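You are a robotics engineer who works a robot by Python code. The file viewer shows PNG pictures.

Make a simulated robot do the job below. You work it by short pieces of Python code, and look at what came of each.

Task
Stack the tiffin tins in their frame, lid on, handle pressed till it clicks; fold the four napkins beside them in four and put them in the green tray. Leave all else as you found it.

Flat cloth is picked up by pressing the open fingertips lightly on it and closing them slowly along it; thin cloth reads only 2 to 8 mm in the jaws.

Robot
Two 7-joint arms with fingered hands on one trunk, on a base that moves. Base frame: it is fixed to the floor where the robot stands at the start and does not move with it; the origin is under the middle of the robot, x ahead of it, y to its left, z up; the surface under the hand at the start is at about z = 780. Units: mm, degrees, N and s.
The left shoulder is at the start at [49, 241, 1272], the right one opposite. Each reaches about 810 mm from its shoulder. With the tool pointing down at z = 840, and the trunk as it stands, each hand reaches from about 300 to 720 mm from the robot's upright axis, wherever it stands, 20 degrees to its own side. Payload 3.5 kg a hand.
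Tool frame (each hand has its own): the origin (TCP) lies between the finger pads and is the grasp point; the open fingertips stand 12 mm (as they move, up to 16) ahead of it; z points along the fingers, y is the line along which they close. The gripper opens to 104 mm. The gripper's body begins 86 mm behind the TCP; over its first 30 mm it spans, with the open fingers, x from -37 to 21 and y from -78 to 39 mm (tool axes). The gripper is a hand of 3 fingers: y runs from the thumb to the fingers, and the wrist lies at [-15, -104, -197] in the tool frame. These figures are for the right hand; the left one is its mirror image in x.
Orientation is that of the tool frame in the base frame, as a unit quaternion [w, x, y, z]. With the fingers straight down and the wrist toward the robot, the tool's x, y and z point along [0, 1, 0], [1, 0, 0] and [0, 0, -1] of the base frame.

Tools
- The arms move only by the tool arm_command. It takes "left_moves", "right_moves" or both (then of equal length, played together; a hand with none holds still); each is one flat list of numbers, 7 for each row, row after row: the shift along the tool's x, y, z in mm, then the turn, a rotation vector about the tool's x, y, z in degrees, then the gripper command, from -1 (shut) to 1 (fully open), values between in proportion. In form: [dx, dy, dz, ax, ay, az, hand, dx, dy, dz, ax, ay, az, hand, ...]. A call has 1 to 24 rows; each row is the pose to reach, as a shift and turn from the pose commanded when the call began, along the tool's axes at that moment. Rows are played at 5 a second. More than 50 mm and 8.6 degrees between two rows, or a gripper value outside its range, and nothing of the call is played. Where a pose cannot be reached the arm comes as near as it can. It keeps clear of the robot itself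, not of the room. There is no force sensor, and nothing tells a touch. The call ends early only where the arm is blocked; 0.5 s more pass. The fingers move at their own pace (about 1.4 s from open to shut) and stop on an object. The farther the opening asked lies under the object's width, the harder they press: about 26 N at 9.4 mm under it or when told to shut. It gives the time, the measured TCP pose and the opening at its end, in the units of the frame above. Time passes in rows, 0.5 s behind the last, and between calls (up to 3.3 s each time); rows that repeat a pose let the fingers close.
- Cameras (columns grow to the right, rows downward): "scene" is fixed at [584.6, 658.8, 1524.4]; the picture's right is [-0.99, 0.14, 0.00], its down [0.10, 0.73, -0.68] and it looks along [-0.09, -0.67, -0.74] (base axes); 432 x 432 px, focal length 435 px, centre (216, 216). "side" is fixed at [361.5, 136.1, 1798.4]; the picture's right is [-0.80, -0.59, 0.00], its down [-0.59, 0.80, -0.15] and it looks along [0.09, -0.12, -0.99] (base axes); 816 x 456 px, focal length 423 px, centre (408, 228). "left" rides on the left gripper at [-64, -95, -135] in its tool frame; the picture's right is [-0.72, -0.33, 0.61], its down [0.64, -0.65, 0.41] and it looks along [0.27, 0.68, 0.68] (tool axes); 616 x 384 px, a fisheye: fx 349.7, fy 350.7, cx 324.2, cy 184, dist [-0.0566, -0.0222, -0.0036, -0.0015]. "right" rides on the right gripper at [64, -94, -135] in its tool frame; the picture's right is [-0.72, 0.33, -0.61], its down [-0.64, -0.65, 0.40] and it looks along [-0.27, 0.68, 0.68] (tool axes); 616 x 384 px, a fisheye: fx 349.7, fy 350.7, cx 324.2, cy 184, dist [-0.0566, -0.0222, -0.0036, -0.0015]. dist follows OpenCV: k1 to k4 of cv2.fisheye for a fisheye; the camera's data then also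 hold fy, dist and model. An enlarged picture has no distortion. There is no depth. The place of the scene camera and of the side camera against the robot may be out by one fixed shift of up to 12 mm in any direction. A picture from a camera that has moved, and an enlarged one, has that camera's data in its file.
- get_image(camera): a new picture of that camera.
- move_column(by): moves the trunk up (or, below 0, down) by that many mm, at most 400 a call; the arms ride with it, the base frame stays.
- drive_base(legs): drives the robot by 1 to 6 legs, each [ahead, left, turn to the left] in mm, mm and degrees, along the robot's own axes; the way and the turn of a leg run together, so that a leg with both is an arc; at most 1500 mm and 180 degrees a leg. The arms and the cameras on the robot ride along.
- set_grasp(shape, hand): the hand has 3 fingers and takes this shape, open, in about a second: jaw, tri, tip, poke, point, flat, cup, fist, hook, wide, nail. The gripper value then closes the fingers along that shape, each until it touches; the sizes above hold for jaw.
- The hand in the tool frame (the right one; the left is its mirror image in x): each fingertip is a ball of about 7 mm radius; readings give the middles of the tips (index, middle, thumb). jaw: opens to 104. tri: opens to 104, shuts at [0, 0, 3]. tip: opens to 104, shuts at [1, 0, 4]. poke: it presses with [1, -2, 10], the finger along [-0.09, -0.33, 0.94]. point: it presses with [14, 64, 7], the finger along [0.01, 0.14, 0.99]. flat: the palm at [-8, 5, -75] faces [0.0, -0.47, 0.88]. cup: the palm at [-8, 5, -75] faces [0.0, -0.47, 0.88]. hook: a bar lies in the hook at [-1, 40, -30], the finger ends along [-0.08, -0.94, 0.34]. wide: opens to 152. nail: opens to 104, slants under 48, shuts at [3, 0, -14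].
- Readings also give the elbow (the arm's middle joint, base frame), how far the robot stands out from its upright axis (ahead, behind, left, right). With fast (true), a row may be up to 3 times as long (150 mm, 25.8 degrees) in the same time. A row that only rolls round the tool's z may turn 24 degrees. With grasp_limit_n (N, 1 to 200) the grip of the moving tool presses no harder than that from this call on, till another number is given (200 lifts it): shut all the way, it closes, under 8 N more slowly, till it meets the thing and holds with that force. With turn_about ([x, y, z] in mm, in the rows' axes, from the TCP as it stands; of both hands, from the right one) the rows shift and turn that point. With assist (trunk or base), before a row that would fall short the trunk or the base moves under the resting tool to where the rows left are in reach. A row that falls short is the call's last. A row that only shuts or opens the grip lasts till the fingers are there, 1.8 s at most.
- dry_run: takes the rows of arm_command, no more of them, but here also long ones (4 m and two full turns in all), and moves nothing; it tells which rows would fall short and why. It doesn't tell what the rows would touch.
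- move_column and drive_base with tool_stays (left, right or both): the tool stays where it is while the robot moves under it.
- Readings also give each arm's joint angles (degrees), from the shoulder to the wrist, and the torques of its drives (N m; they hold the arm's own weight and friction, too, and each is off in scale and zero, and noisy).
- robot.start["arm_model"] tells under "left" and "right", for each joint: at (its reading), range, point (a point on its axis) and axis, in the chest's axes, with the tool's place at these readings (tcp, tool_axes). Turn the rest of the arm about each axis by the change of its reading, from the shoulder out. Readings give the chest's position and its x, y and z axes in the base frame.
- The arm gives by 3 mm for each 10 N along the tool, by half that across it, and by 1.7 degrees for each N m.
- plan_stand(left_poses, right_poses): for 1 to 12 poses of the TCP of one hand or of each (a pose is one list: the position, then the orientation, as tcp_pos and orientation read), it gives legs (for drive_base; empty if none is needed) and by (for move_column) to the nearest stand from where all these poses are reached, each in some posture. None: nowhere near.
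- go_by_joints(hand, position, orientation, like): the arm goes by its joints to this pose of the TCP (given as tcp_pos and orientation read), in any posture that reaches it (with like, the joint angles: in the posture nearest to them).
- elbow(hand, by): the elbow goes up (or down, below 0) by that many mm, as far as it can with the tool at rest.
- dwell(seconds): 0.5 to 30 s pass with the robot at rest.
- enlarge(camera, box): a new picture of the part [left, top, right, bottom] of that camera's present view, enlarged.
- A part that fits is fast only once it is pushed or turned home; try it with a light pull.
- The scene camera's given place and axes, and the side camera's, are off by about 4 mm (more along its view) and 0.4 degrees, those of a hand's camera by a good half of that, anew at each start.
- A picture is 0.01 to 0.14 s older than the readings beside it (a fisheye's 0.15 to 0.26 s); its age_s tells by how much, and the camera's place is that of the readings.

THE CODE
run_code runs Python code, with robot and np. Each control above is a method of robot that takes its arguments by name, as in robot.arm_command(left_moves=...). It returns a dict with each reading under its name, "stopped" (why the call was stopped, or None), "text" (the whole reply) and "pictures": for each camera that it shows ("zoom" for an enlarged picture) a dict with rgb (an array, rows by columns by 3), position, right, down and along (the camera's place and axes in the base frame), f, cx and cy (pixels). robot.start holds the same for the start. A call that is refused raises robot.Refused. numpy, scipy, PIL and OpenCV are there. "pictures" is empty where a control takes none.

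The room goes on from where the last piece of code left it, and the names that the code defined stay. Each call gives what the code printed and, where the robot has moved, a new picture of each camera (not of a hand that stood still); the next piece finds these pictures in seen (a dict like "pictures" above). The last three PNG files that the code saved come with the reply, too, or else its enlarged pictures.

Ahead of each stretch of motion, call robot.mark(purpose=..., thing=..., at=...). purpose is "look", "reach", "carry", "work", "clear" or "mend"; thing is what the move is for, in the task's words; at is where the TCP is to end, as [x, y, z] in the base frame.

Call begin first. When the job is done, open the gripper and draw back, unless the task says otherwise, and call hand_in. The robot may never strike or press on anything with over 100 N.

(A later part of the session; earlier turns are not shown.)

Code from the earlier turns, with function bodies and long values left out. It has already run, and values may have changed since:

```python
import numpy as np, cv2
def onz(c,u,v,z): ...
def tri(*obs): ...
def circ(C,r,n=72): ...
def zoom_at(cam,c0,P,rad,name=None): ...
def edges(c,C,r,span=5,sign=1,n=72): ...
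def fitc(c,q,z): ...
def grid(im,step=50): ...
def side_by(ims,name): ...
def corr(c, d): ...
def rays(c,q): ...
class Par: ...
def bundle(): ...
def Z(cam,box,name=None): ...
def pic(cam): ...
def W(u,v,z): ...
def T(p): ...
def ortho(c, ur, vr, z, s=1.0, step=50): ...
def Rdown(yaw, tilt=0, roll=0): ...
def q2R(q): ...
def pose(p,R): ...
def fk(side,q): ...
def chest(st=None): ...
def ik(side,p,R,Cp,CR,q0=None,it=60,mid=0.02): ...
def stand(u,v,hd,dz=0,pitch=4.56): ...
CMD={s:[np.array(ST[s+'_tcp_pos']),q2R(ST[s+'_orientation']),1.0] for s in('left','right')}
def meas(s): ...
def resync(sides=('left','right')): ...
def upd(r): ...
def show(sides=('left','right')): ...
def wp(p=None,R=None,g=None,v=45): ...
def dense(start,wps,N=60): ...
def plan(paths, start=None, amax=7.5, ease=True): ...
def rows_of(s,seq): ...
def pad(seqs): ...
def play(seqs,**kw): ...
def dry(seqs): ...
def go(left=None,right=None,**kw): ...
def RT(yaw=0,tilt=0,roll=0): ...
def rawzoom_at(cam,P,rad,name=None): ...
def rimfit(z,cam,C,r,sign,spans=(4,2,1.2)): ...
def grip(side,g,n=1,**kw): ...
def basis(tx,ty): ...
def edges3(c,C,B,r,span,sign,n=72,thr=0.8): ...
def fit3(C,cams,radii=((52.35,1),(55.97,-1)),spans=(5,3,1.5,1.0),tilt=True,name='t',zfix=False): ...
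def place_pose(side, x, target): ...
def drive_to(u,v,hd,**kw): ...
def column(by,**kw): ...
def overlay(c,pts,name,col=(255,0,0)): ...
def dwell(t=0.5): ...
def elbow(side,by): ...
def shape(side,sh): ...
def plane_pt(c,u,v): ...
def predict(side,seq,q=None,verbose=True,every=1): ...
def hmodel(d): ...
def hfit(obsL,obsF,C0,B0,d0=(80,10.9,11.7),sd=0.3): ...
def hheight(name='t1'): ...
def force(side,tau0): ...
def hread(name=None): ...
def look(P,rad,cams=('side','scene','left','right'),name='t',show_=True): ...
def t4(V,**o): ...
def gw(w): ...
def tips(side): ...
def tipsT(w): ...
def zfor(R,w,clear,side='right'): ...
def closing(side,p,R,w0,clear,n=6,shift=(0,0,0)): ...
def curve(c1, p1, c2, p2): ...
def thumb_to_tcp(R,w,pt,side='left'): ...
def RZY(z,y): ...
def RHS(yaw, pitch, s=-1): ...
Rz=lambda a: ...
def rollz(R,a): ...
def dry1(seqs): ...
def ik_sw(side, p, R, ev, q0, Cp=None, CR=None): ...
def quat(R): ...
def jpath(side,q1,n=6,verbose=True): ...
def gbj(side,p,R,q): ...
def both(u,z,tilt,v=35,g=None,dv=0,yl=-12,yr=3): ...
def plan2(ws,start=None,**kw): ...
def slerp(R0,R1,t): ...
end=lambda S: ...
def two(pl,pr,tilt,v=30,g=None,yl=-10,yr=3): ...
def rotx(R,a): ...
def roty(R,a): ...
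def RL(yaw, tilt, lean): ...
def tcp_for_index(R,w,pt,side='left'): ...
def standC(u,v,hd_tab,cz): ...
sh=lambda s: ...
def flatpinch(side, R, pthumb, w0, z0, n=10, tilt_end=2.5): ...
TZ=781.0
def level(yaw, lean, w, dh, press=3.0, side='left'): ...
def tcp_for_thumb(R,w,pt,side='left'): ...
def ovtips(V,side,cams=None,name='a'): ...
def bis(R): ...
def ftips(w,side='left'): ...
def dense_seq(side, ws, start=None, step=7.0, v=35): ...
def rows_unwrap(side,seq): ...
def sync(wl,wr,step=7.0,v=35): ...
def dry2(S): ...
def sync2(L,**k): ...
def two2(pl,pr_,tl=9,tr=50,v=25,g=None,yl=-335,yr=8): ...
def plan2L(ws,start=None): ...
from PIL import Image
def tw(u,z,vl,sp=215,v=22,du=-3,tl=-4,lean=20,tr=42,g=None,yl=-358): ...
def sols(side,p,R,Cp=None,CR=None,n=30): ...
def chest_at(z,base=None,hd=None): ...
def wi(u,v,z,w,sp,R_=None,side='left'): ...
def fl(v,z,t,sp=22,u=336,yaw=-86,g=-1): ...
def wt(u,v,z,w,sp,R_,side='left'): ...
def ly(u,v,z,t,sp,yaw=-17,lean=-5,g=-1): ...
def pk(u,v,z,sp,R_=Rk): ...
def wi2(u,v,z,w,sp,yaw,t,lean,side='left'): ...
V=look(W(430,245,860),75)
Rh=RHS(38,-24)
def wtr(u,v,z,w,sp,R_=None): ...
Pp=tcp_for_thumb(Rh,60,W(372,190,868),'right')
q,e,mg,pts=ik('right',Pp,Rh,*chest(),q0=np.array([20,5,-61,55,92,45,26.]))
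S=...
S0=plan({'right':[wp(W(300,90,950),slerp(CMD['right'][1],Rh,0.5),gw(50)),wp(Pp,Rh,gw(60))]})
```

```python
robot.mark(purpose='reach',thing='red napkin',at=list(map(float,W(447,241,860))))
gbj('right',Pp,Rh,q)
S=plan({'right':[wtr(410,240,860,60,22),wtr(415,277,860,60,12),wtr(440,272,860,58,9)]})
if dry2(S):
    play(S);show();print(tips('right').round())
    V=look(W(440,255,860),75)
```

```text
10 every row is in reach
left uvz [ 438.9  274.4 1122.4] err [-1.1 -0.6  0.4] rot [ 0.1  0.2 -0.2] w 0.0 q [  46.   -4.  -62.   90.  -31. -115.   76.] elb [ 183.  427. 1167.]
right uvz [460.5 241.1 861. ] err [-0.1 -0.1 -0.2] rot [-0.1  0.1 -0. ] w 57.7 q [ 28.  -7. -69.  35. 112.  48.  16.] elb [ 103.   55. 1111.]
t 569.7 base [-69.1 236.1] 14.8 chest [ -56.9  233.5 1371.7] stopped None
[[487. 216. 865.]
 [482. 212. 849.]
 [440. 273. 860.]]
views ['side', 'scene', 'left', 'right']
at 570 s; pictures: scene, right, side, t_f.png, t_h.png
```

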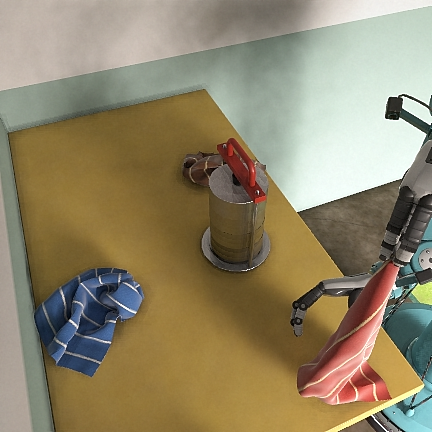

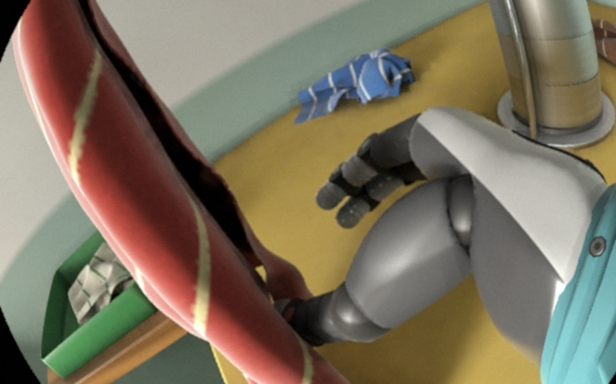

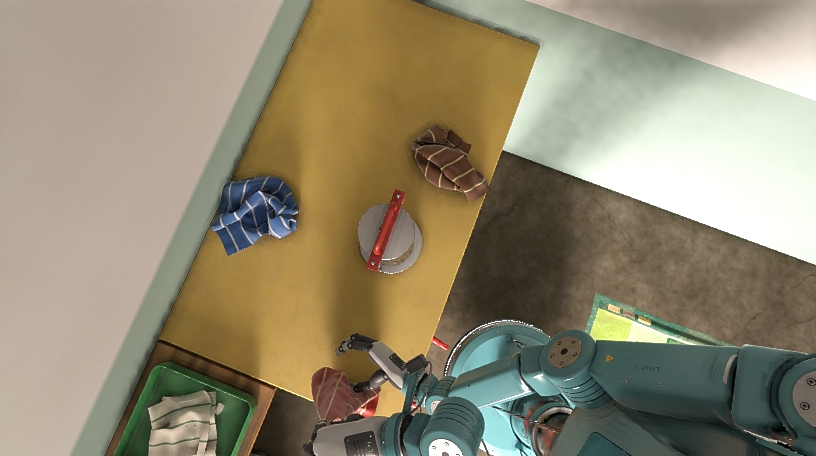

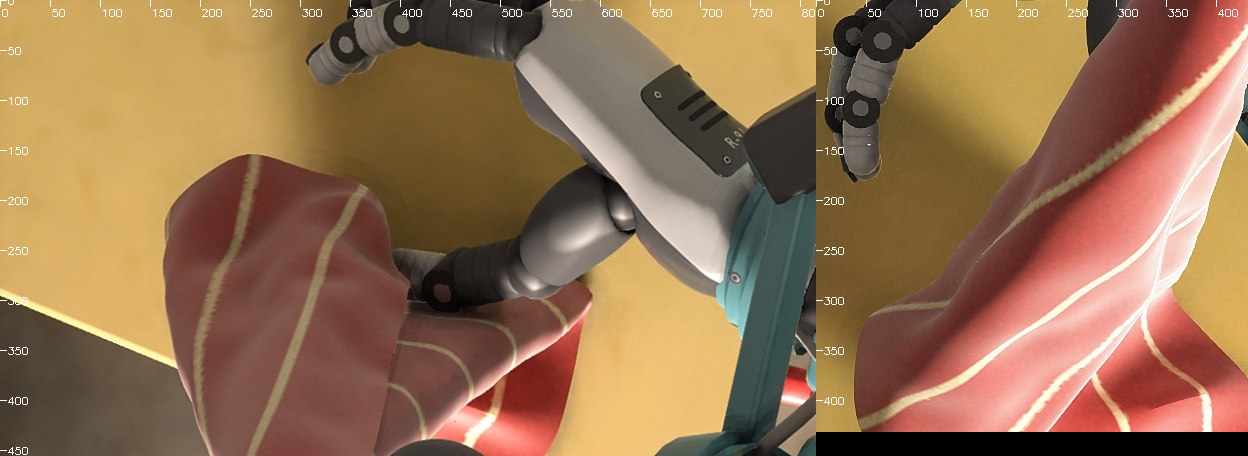

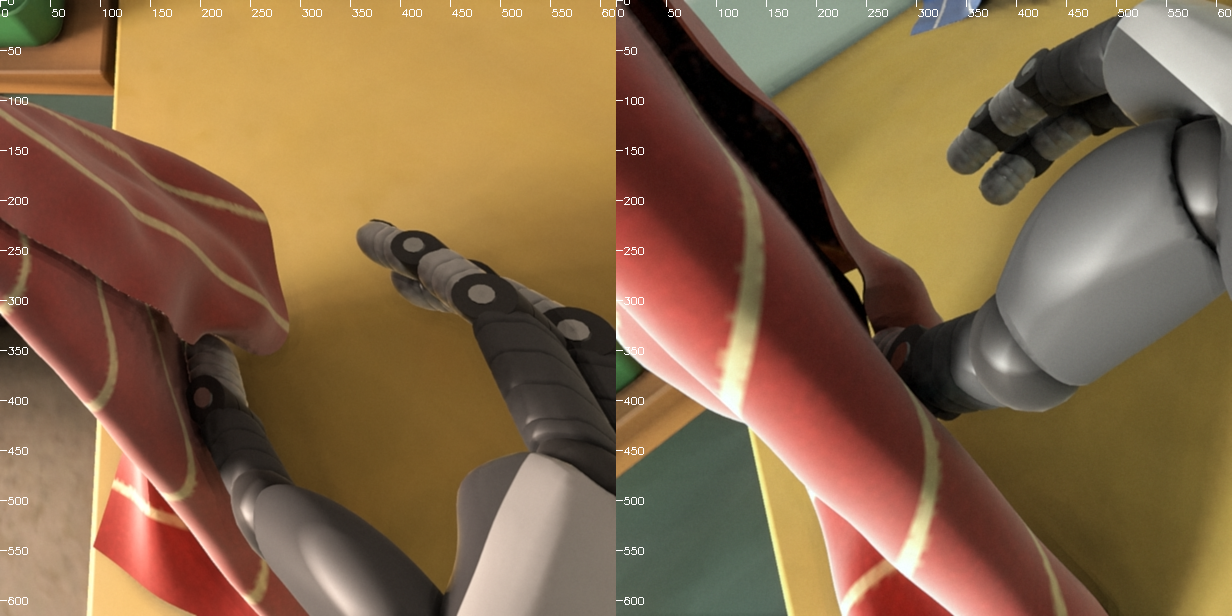

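```python
print('edge');curve(V['right'],[(110,55),(160,112),(190,165),(212,215),(232,250),(245,275),(250,300),(256,328)],V['side'],[(375,440),(385,385),(397,340),(406,305),(409,288),(400,270),(392,250),(388,225)])
print('edge L');curve(V['right'],[(160,112),(190,165),(212,215),(232,250),(245,275),(250,300),(256,328)],V['left'],[(10,222),(95,272),(150,303),(172,320),(187,342),(215,333),(240,345),(255,355)])
print('s1',t4(V,side=(363,186),left=(288,328)),'s2',t4(V,side=(255,156),left=(266,217)))
print('D s6 at gap');curve(V['left'],[(152,312),(170,370),(185,420),(190,470)],V['side'],[(405,312),(450,316),(490,322),(512,340),(515,362)])
print('D s5');curve(V['left'],[(100,280),(110,330),(112,380)],V['side'],[(397,341),(430,346),(460,365),(470,398)])
```

```text
edge
(110, 55) [428.8 257.7 951.7] 0.0
(160, 112) [430.2 256.8 937.5] 0.0
(190, 165) [431.2 258.3 924.3] 0.0
(212, 215) [432.6 261.  910.7] 0.0
(232, 250) [435.2 262.4 898.4] 0.0
(245, 275) [436.8 263.8 889.1] 0.0
(250, 300) [435.9 266.5 882.7] 0.0
(256, 328) [434.8 269.5 875.3] 0.0
edge L
(160, 112) [431.  256.8 937.2] 0.0
(190, 165) [432.4 258.3 923.7] 0.0
(212, 215) [433.3 261.  910.3] 0.0
(232, 250) [432.3 262.2 900.4] 0.0
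(245, 275) [436.9 263.8 889. ] 0.0
(250, 300) [439.9 266.9 879.3] 0.0
(256, 328) [443.5 270.6 867.4] 0.0
s1 (array([463.6, 255.4, 831.6]), array([0.4, 0.4])) s2 (array([502.9, 258.1, 837.3]), array([0.8, 0.8]))
D s6 at gap
(152, 312) [430.8 263.6 925.7] 2.0
(170, 370) [426.2 275.  883.1] 0.0
(185, 420) [414.2 273.5 875.7] 0.1
(190, 470) [400.7 271.8 876.4] 0.1
D s5
(100, 280) [428.4 265.  955.2] 1.4
(110, 330) [420.8 269.6 936.3] 0.0
(112, 380) [409.1 273.1 926.8] 0.1
at 570 s; pictures: none, as the robot has not moved
```

```python
S=plan({'right':[wtr(420,274,872,58,14),wtr(416,282,930,58,18),wtr(445,280,934,58,10),wtr(453,270,900,56,12),wtr(455,262,860,52,12)]})
if dry2(S):
    play(S);show();print(tips('right').round())
    V=look(W(450,255,860),75)
```

```text
16 every row is in reach
left uvz [ 438.9  274.3 1122.5] err [-1.1 -0.7  0.5] rot [ 0.1  0.2 -0.2] w 0.0 q [  46.   -4.  -62.   90.  -31. -115.   76.] elb [ 183.  427. 1167.]
right uvz [473.7 233.9 861.5] err [-0.1  0.4  0.3] rot [-0.   0.1  0.1] w 51.4 q [ 33.  -7. -80.  30. 121.  49.  21.] elb [ 120.   57. 1122.]
t 573.3 base [-69.1 236.1] 14.8 chest [ -57.   233.4 1372.1] stopped None
[[499. 212. 866.]
 [494. 207. 850.]
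 [456. 261. 860.]]
views ['side', 'scene', 'left', 'right']
at 574 s; pictures: scene, right, side, t_f.png, t_h.png
```

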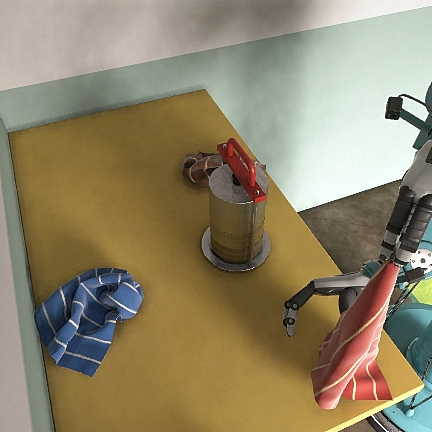

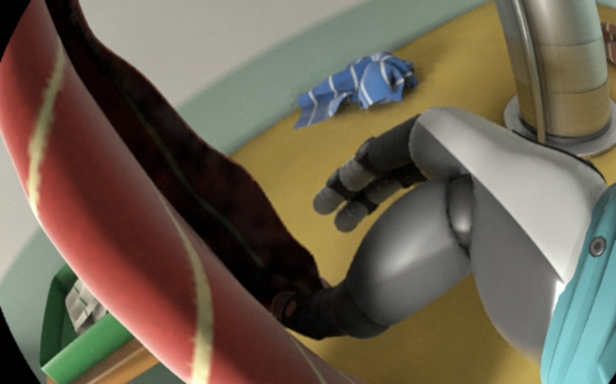

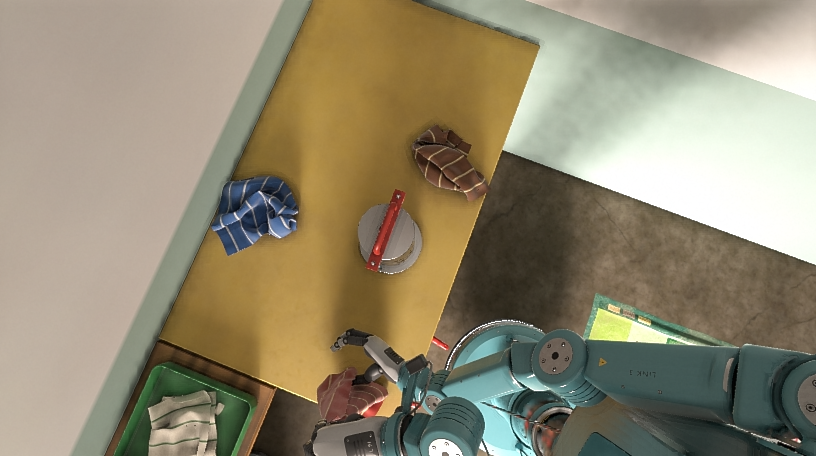

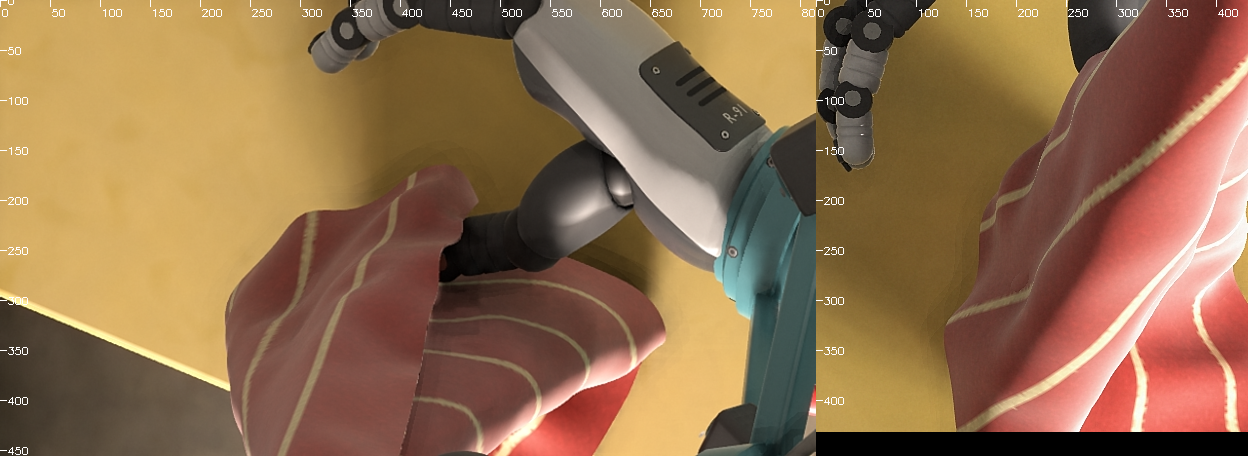

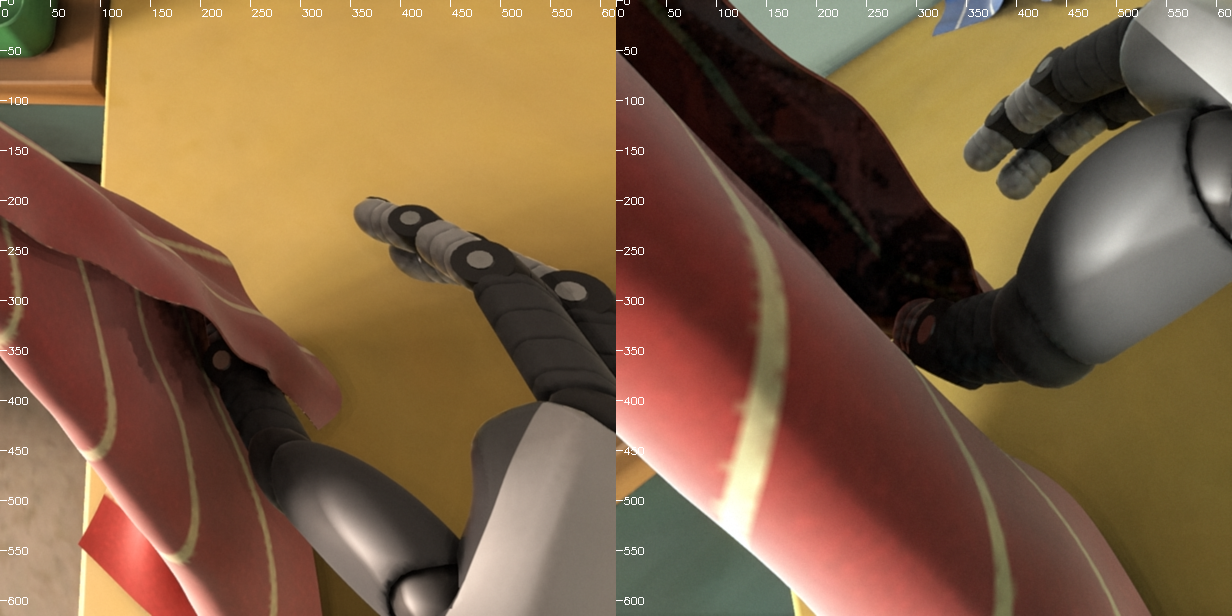

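```python
print('corner',t4(V,side=(478,202),left=(320,430)),'curl',t4(V,side=(455,168),left=(342,405)),'s1',t4(V,side=(415,172),left=(310,352)),'s2',t4(V,side=(312,211),left=(226,262)))
print('edge');curve(V['left'],[(150,296),(200,310),(222,330),(240,360),(268,372),(272,387),(298,410)],V['side'],[(425,340),(437,300),(440,260),(445,247),(462,238),(463,218),(478,202)])
print('stripe');curve(V['left'],[(215,292),(255,315),(285,335)],V['side'],[(415,172),(395,205),(385,235),(365,250),(355,285),(335,305)])
```

```text
corner (array([434.1, 243.7, 837.5]), array([0.9, 0.9])) curl (array([446.3, 238.5, 827.9]), array([0.3, 0.3])) s1 (array([458.4, 242.9, 838.1]), array([0., 0.])) s2 (array([487.8, 270.3, 831.9]), array([0.4, 0.4]))
edge
(150, 296) [431.  247.1 953.6] 0.1
(200, 310) [434.2 239.  940.4] 0.0
(222, 330) [430.3 233.7 939.8] 0.0
(240, 360) [431.7 240.7 908.4] 0.0
(268, 372) [434.2 238.5 893.6] 0.0
(272, 387) [434.8 243.9 874.4] 0.0
(298, 410) [433.9 242.3 858.1] 0.0
stripe
(215, 292) [456.8 254.5 887.8] 0.0
(255, 315) [458.9 250.3 865.2] 0.0
(285, 335) [458.7 246.4 850.2] 0.1
at 574 s; pictures: none, as the robot has not moved
```

```python
rows=[(tcp_for_thumb(Rh,w,W(*p),'right'),Rh,gw(w)) for w,p in[(42,(453,258,858)),(31,(451,254,857)),(21,(449.5,252,856)),(12,(449,251.5,856)),(5,(449,251.5,856)),(0,(449,251.5,856)),(0,(449,251.5,856))]]
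play({'right':rows},grasp_limit_n=12);show();print(tips('right').round())
V=look(W(450,250,860),60)
```

```text
left uvz [ 438.9  274.4 1122.4] err [-1.1 -0.6  0.4] rot [ 0.1  0.2 -0.2] w 0.0 q [  46.   -4.  -62.   90.  -31. -115.   76.] elb [ 183.  427. 1167.]
right uvz [451.4 244.2 857.4] err [-0.4  0.7  0.2] rot [-0.1  0.3  0.1] w 0.0 q [ 30.  -6. -79.  35. 120.  52.  18.] elb [ 108.   54. 1113.]
t 575.4 base [-69.1 236.1] 14.8 chest [ -57.   233.4 1372.1] stopped None
[[458. 245. 860.]
 [453. 242. 845.]
 [448. 256. 856.]]
views ['side', 'scene', 'left', 'right']
at 580 s; pictures: scene, right, side, t_f.png, t_h.png
```

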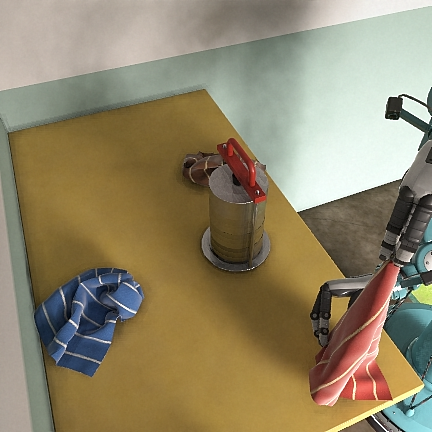

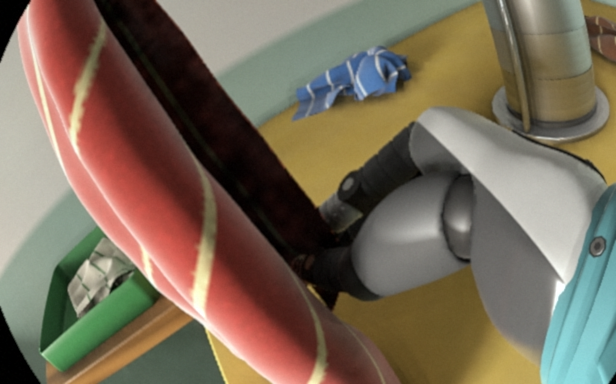

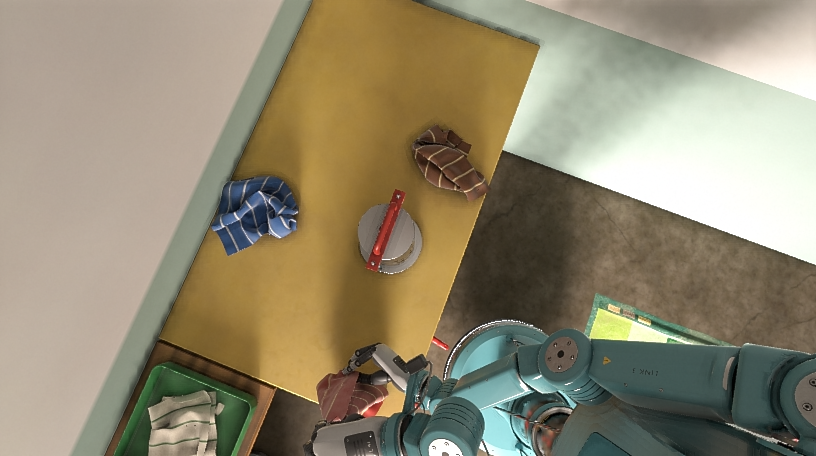

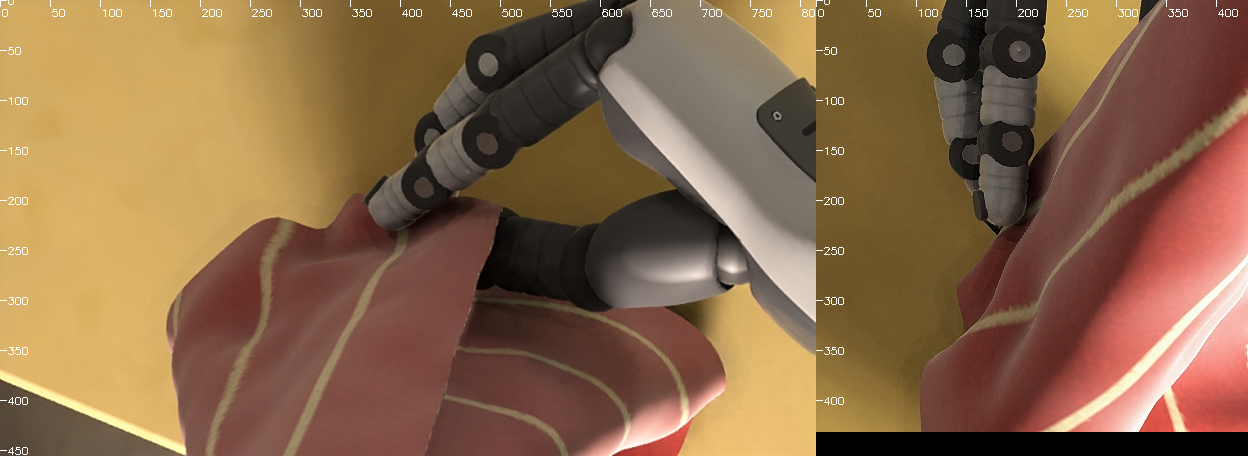

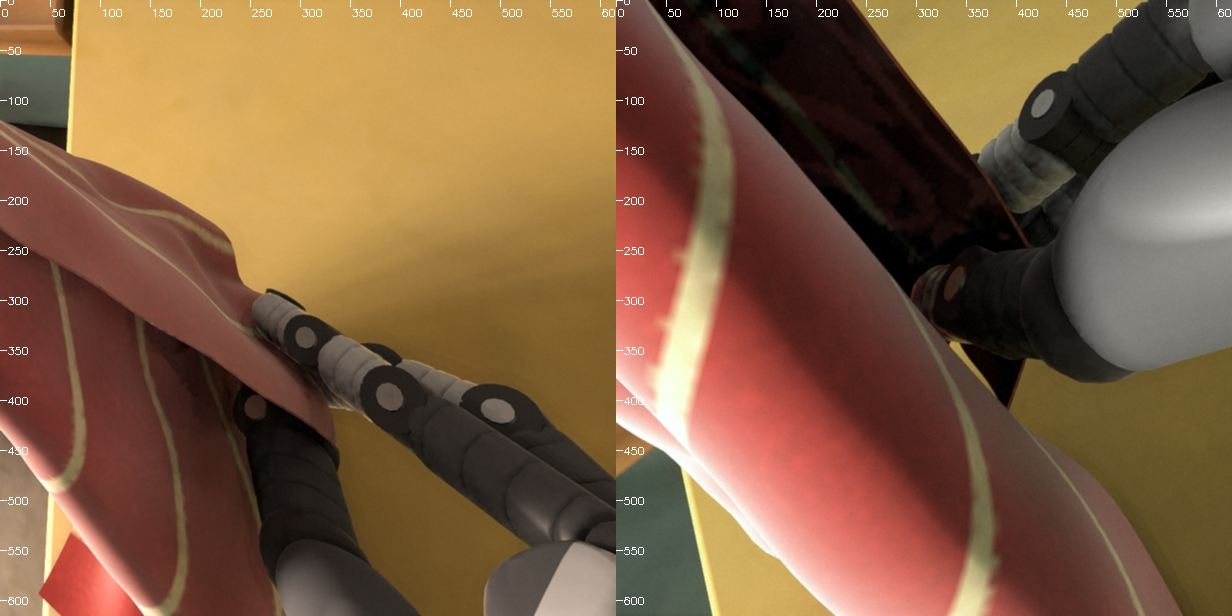

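```python
RLf=RL(-6,42,-30);RRf=RT(8,42);Rl0=CMD['left'][1];Rr0=CMD['right'][1]
ws=[(wp(W(432,300,1122),slerp(Rl0,RLf,0.3),None,25),wp(W(425,182,905),slerp(Rr0,RRf,0.25),None,30)),
    (wp(W(392,340,1108),slerp(Rl0,RLf,0.7),None,25),wp(W(385,128,985),slerp(Rr0,RRf,0.62),None,30)),
    (wp(W(335,365,1085),RLf,None,25),wp(W(332,109,1070),RRf,None,30)),
    (wp(W(288,366,1070),RLf,None,16),wp(W(288,105,1070),RRf,None,16))]
S=plan2(ws)
print([round(np.linalg.norm(a[0]-b[0])) for a,b in zip(S['left'],S['right'])])
print([round(p[4]) for p in predict('right',S['right'],verbose=False)])
if dry2(S):
    robot.mark(purpose='work',thing='red napkin',at=list(map(float,S['left'][-1][0])))
    play(S);dwell(1.5);show()
    V=look(W(300,235,930),250)
```

```text
[261, 253, 248, 245, 244, 244, 245, 245, 246, 248, 254, 258, 259, 260, 261]
[217, 195, 177, 164, 152, 146, 146, 146, 150, 157, 169, 179, 187, 197, 201]
15 every row is in reach
left uvz [ 286.6  364.7 1070.6] err [-1.4 -1.3  0.6] rot [0.1 0.  0.2] w 0.0 q [  1.  62. -54. 132. -65. -34. 124.] elb [ -19.  727. 1206.]
right uvz [ 288.1  105.  1070.1] err [0.1 0.  0.1] rot [0.2 0.  0. ] w 0.0 q [ 38.  49. -98. 138. 130.  85. -87.] elb [  87. -215. 1190.]
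t 585.5 base [-69.1 236.1] 14.8 chest [ -57.   233.4 1371.6] stopped None
views ['side', 'scene', 'left', 'right']
at 591 s; pictures: scene, right, left, side, t_f.png, t_h.png
```

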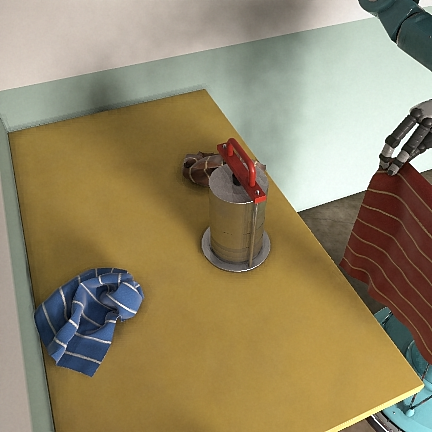

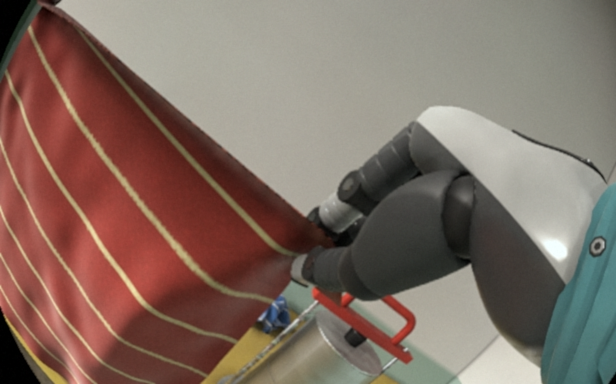

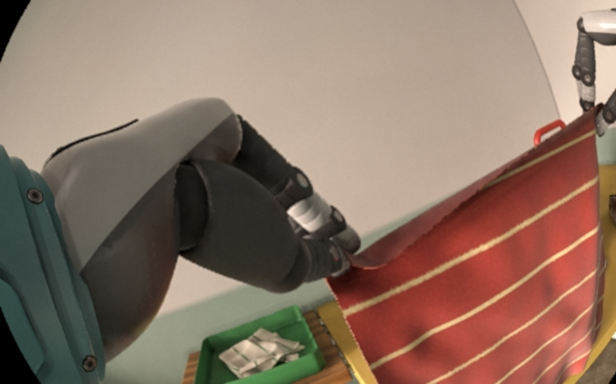

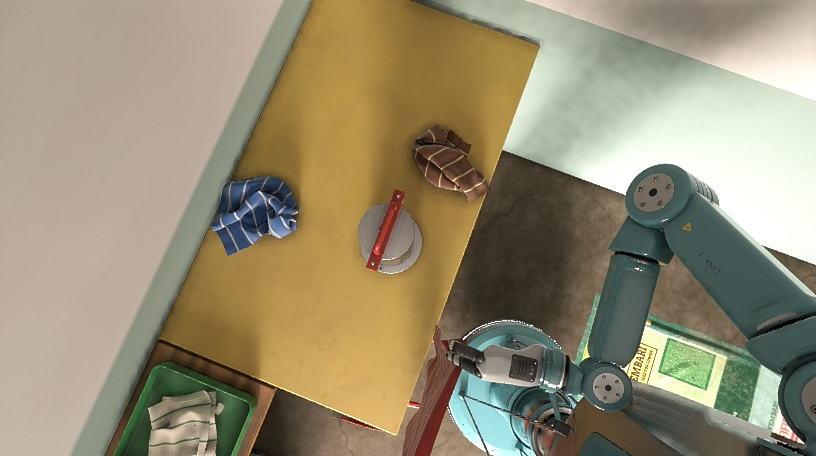

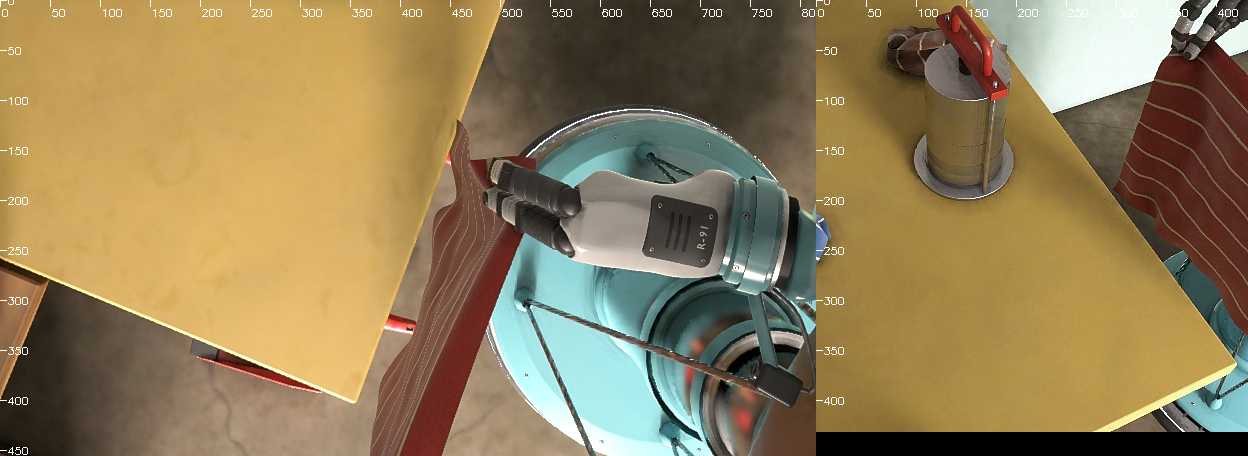

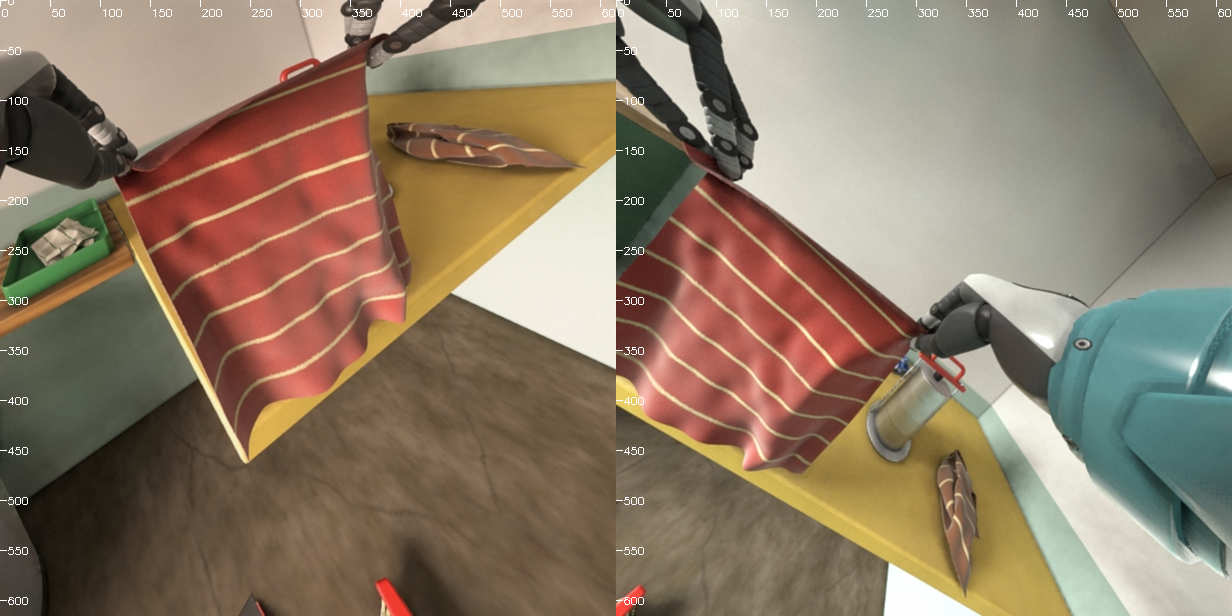

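```python
print('BR',t4(V,side=(457,120),scene=(298,189)))
Vh=look(W(292,330,800),70)
```

```text
BR (array([306.8,  89.7, 800. ]), array([0.4, 0.4]))
views ['side', 'scene', 'right']
at 598 s; pictures: t_f.png, t_h.png
```

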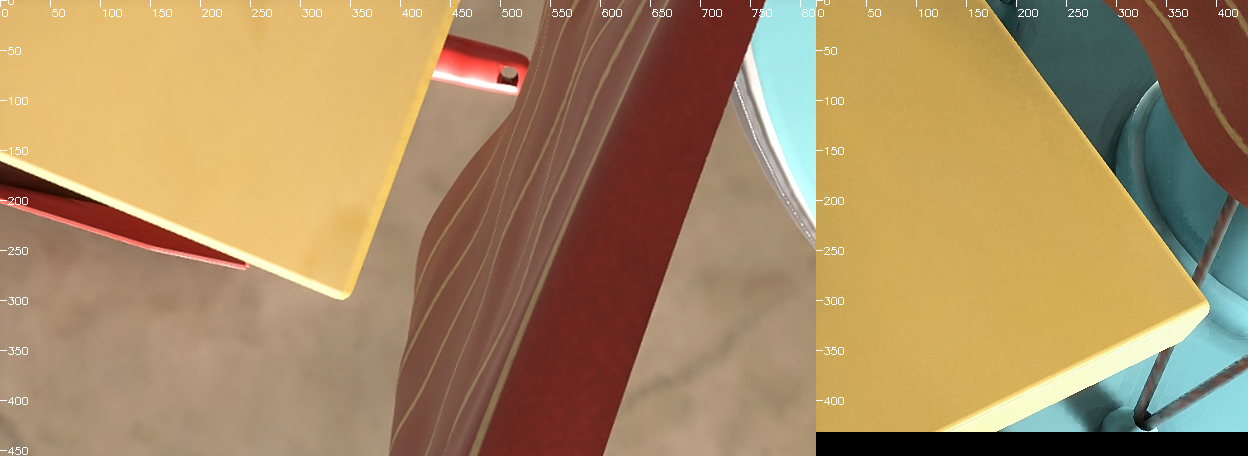

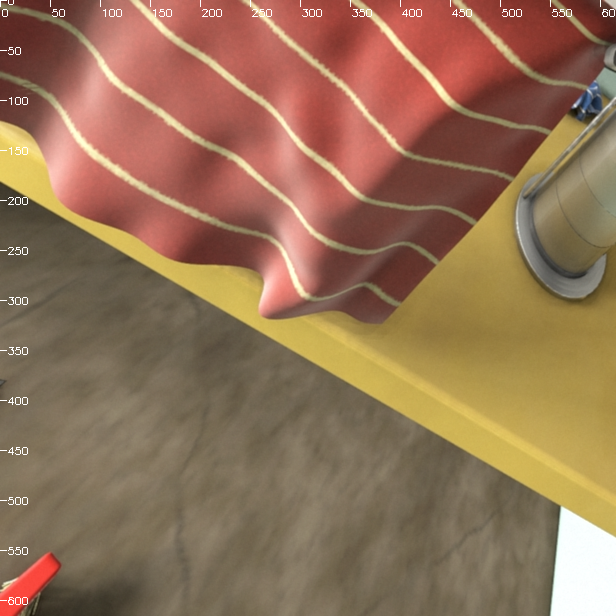

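```python
def tw2(u,z,v=22,vl=366,sp=261,tl=42,tr=42,lean=-30,g=None,du=0): return wp(W(u,vl,z),RL(-6,tl,lean),g,v),wp(W(u+du,vl-sp,z),RT(8,tr),g,v)
ws=[tw2(273,1062,14),tw2(275,1026,16),tw2(340,1003),tw2(382,976),tw2(420,928),tw2(452,872)]
S=plan2(ws)
print([round(p[4]) for p in predict('right',S['right'],verbose=False)])
if dry2(S):
    robot.mark(purpose='work',thing='red napkin',at=list(map(float,S['left'][-1][0])))
    play(S);show()
    V=look(W(380,235,790),220)
    Image.fromarray(np.concatenate([ortho(V['side'],(230,520),(50,430),TZ,1.6),ortho(V['scene'],(230,520),(50,430),TZ,1.6)],1)).save('o.png')
```

```text
[206, 209, 205, 201, 187, 171, 156, 143, 133, 125, 115, 109, 104, 97, 96, 95]
16 every row is in reach
left uvz [450.7 365.1 871.9] err [-1.3 -0.9 -0.1] rot [ 0.  -0.   0.2] w 0.0 q [ 14.  13. -23.  52. -20.  29.  55.] elb [  51.  531. 1086.]
right uvz [451.6 105.8 872.2] err [-0.4  0.8  0.2] rot [0.3 0.1 0.1] w 0.0 q [ 40.  24. -97.  68. 122.  56. -49.] elb [ 134. -107. 1142.]
t 607.7 base [-69.1 236.1] 14.8 chest [ -57.   233.4 1371.6] stopped None
views ['side', 'scene', 'left', 'right']
at 613 s; pictures: scene, right, left, side, t_f.png, t_h.png, o.png
```

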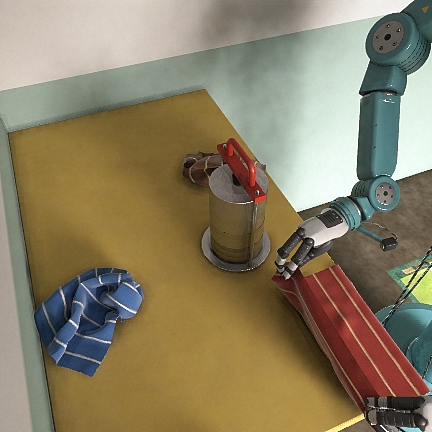

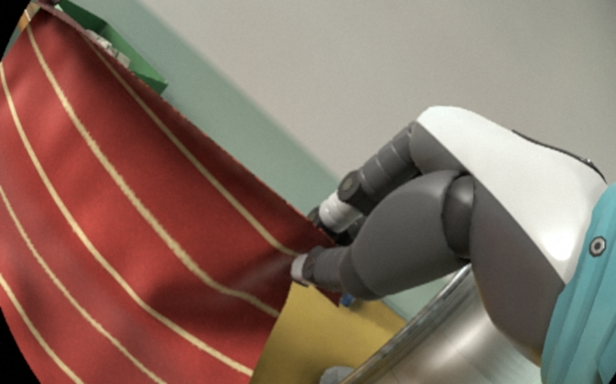

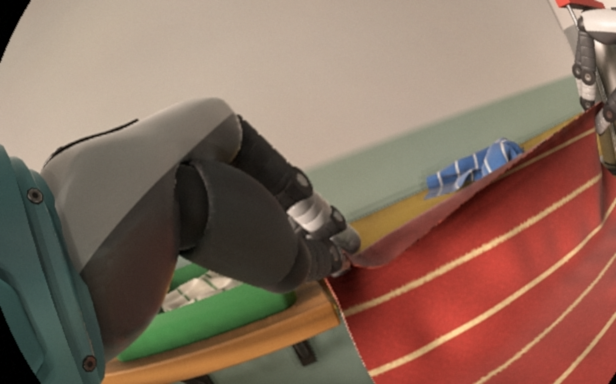

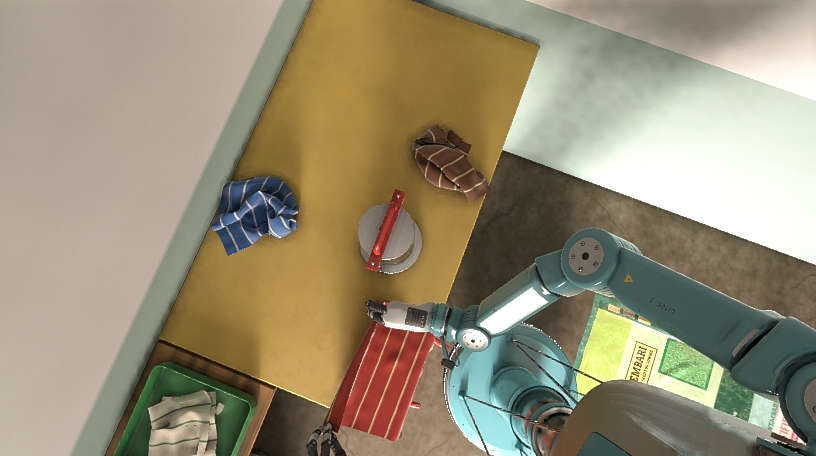

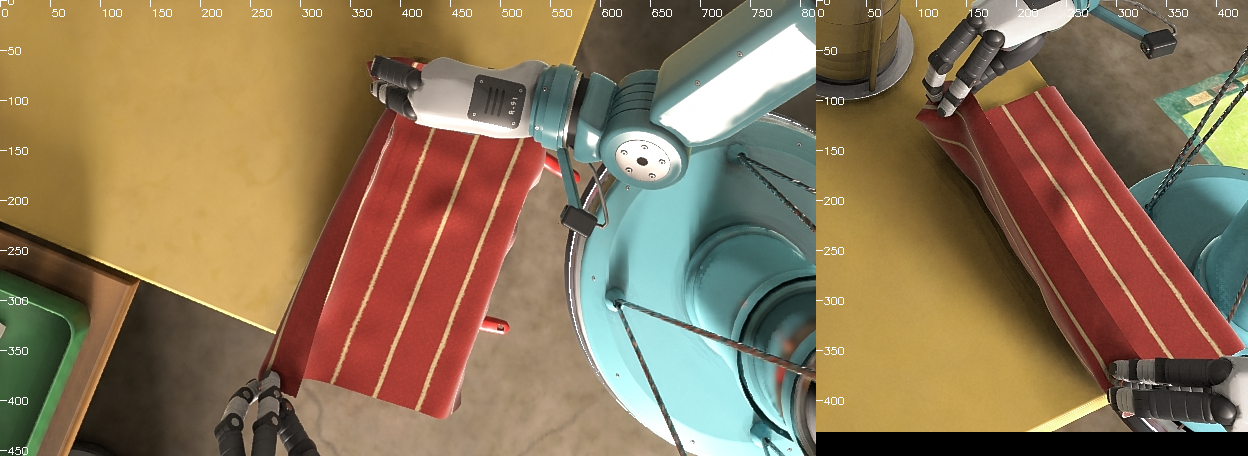

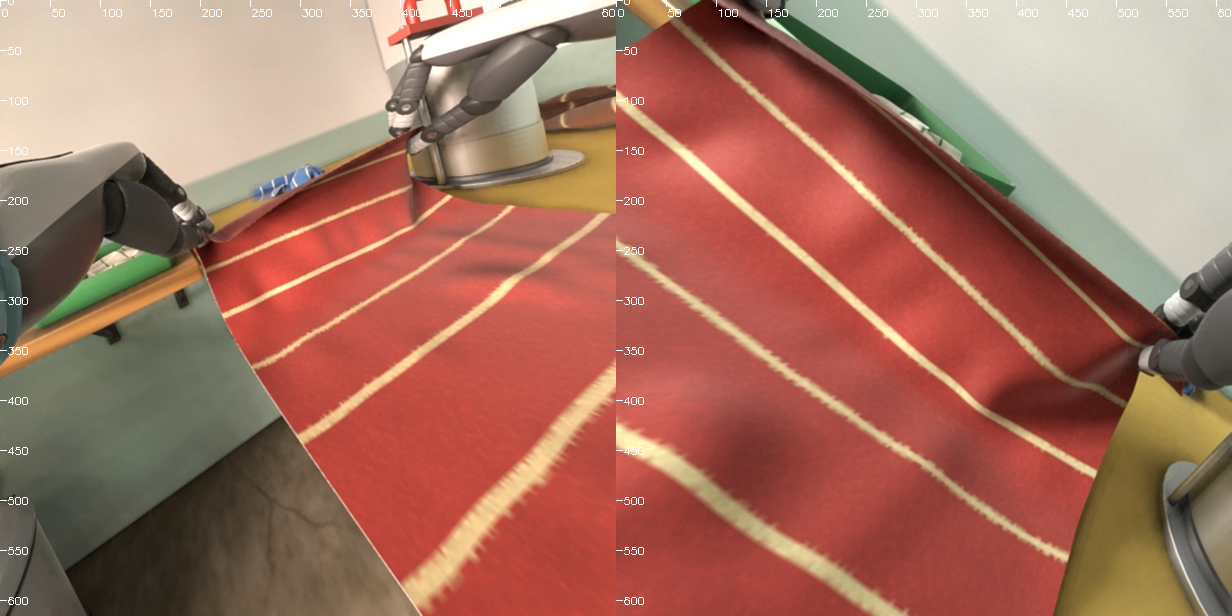

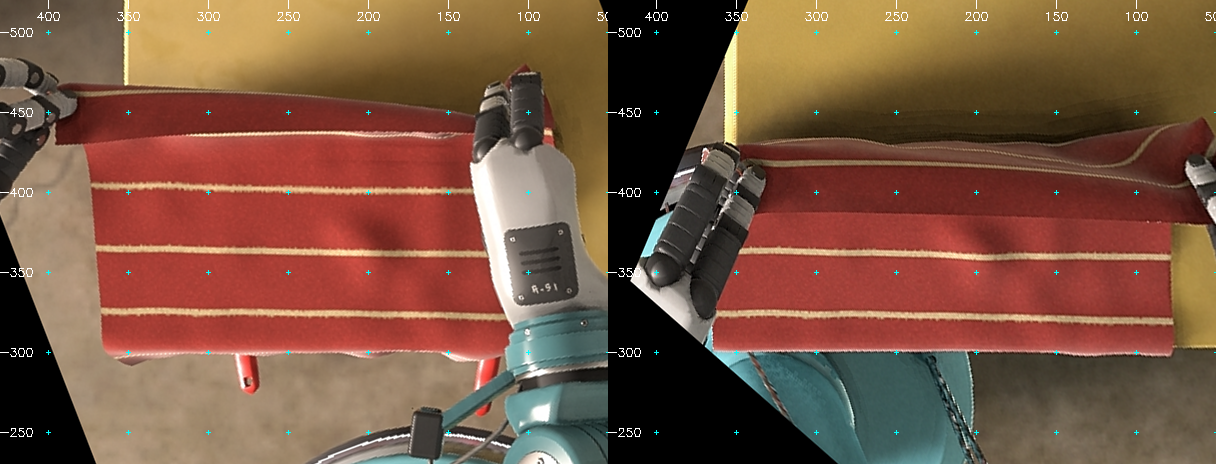

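```python
for uv in[(225,317),(255,368),(300,440),(410,590)]: print(uv,T(onz(V['left'],*uv,782)).round())
print(T(V['left']['position']).round())
Vh=look(W(300,345,765),60,cams=('side','scene'))
```

```text
(225, 317) [461. 369. 782.]
(255, 368) [405. 370. 782.]
(300, 440) [364. 370. 782.]
(410, 590) [326. 366. 782.]
[283. 394. 919.]
views ['side', 'scene']
at 619 s; pictures: t_f.png
```

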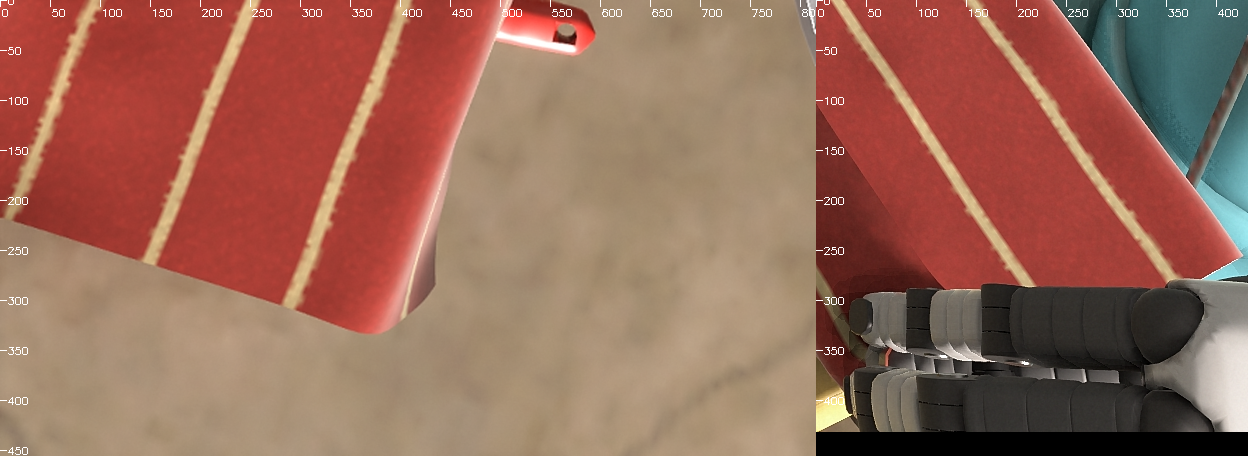

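```python
S=plan2([tw2(503,872,16,vl=372)])
print([round(p[4]) for p in predict('right',S['right'],verbose=False)])
if dry2(S):
    play(S);show()
    V=look(W(380,235,790),220,cams=('side','scene'),show_=False)
    Image.fromarray(np.concatenate([ortho(V['side'],(260,520),(50,430),TZ,1.6,20),ortho(V['scene'],(260,520),(50,430),TZ,1.6,20)],1)).save('o.png')
```

```text
[95, 93, 92, 89, 88]
5 every row is in reach
left uvz [501.9 371.  872.8] err [-1.1 -1.   0.8] rot [ 0.  -0.   0.2] w 0.0 q [ 29.   8. -24.  28. -20.  39.  54.] elb [ 123.  506. 1116.]
right uvz [503.  111.5 871.9] err [ 0.   0.5 -0.1] rot [0.2 0.  0. ] w 0.0 q [ 44.  17. -97.  53. 121.  49. -42.] elb [ 155.  -69. 1147.]
t 624.8 base [-69.1 236.1] 14.8 chest [ -57.1  233.4 1372.3] stopped None
at 625 s; pictures: scene, right, left, side, o.png
```

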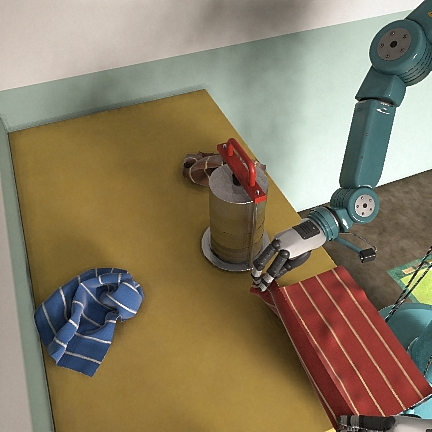

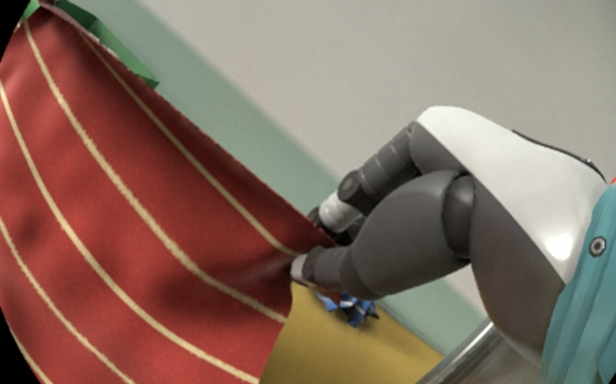

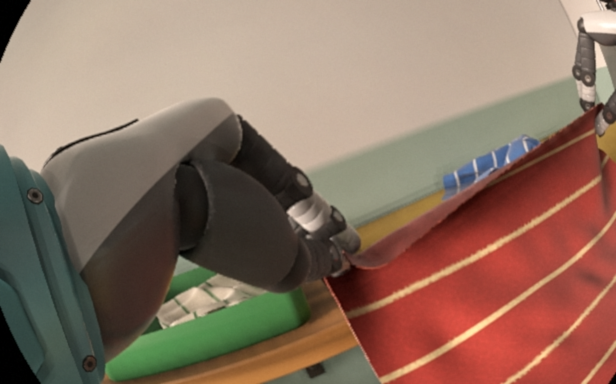

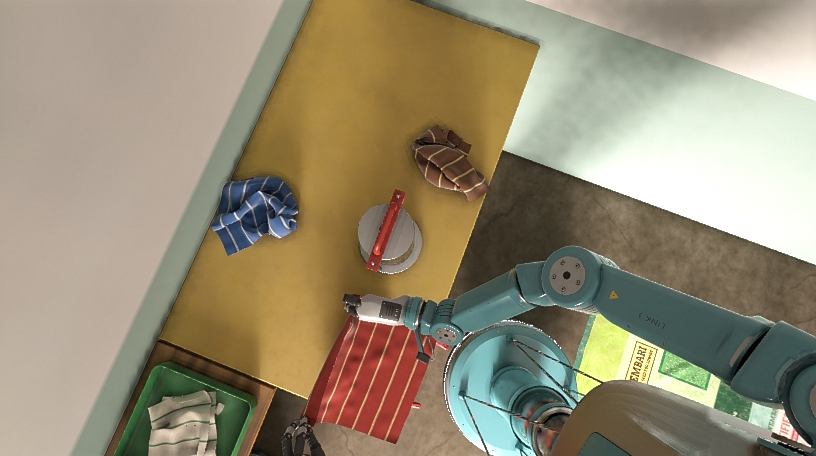

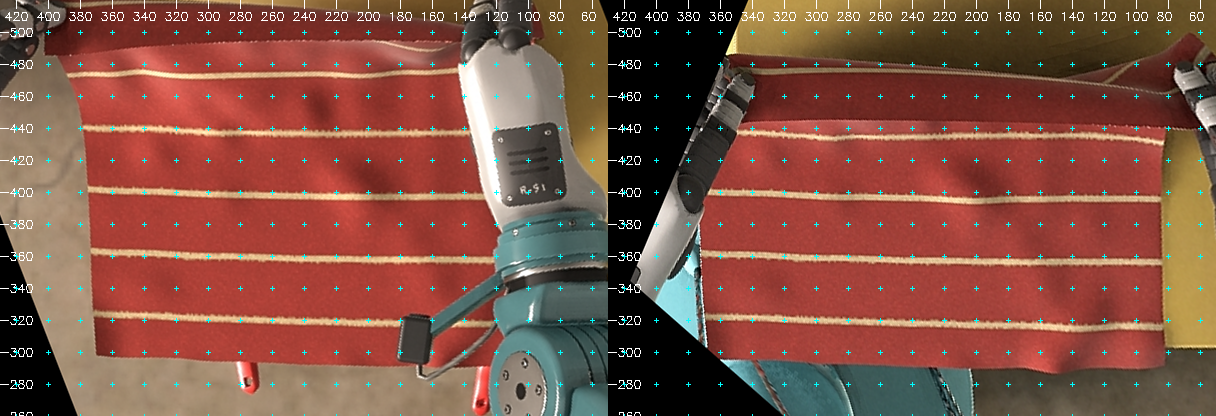

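```python
ws=[tw2(452,866,25,vl=368),tw2(392,846,25,vl=364,du=-2),tw2(350,820,20,vl=362,du=-4),tw2(331,805,12,vl=361,du=-5)]
S=plan2(ws)
print([round(p[4]) for p in predict('right',S['right'],verbose=False)])
if dry2(S):
    play(S);show()
    V=look(W(370,230,790),190)
    Image.fromarray(np.concatenate([ortho(V['side'],(260,480),(50,430),TZ+3,1.6,20),ortho(V['scene'],(260,480),(50,430),TZ+3,1.6,20)],1)).save('o.png')
```

```text
[91, 95, 97, 104, 115, 126, 135, 144, 150, 155, 158]
11 every row is in reach
left uvz [330.  360.4 806. ] err [-1.  -0.6  1. ] rot [0.1 0.1 0.2] w 0.0 q [ -1.   9. -16.  51. -20.  42.  44.] elb [ -24.  513. 1071.]
right uvz [326.  100.1 804.8] err [-0.   0.1 -0.2] rot [ 0.2  0.  -0.1] w 0.0 q [  26.   24. -103.   66.  112.   69.  -42.] elb [  75. -103. 1107.]
t 627.7 base [-69.1 236.1] 14.8 chest [ -57.1  233.5 1372.2] stopped None
views ['side', 'scene', 'left', 'right']
at 631 s; pictures: scene, right, left, side, t_f.png, t_h.png, o.png
```

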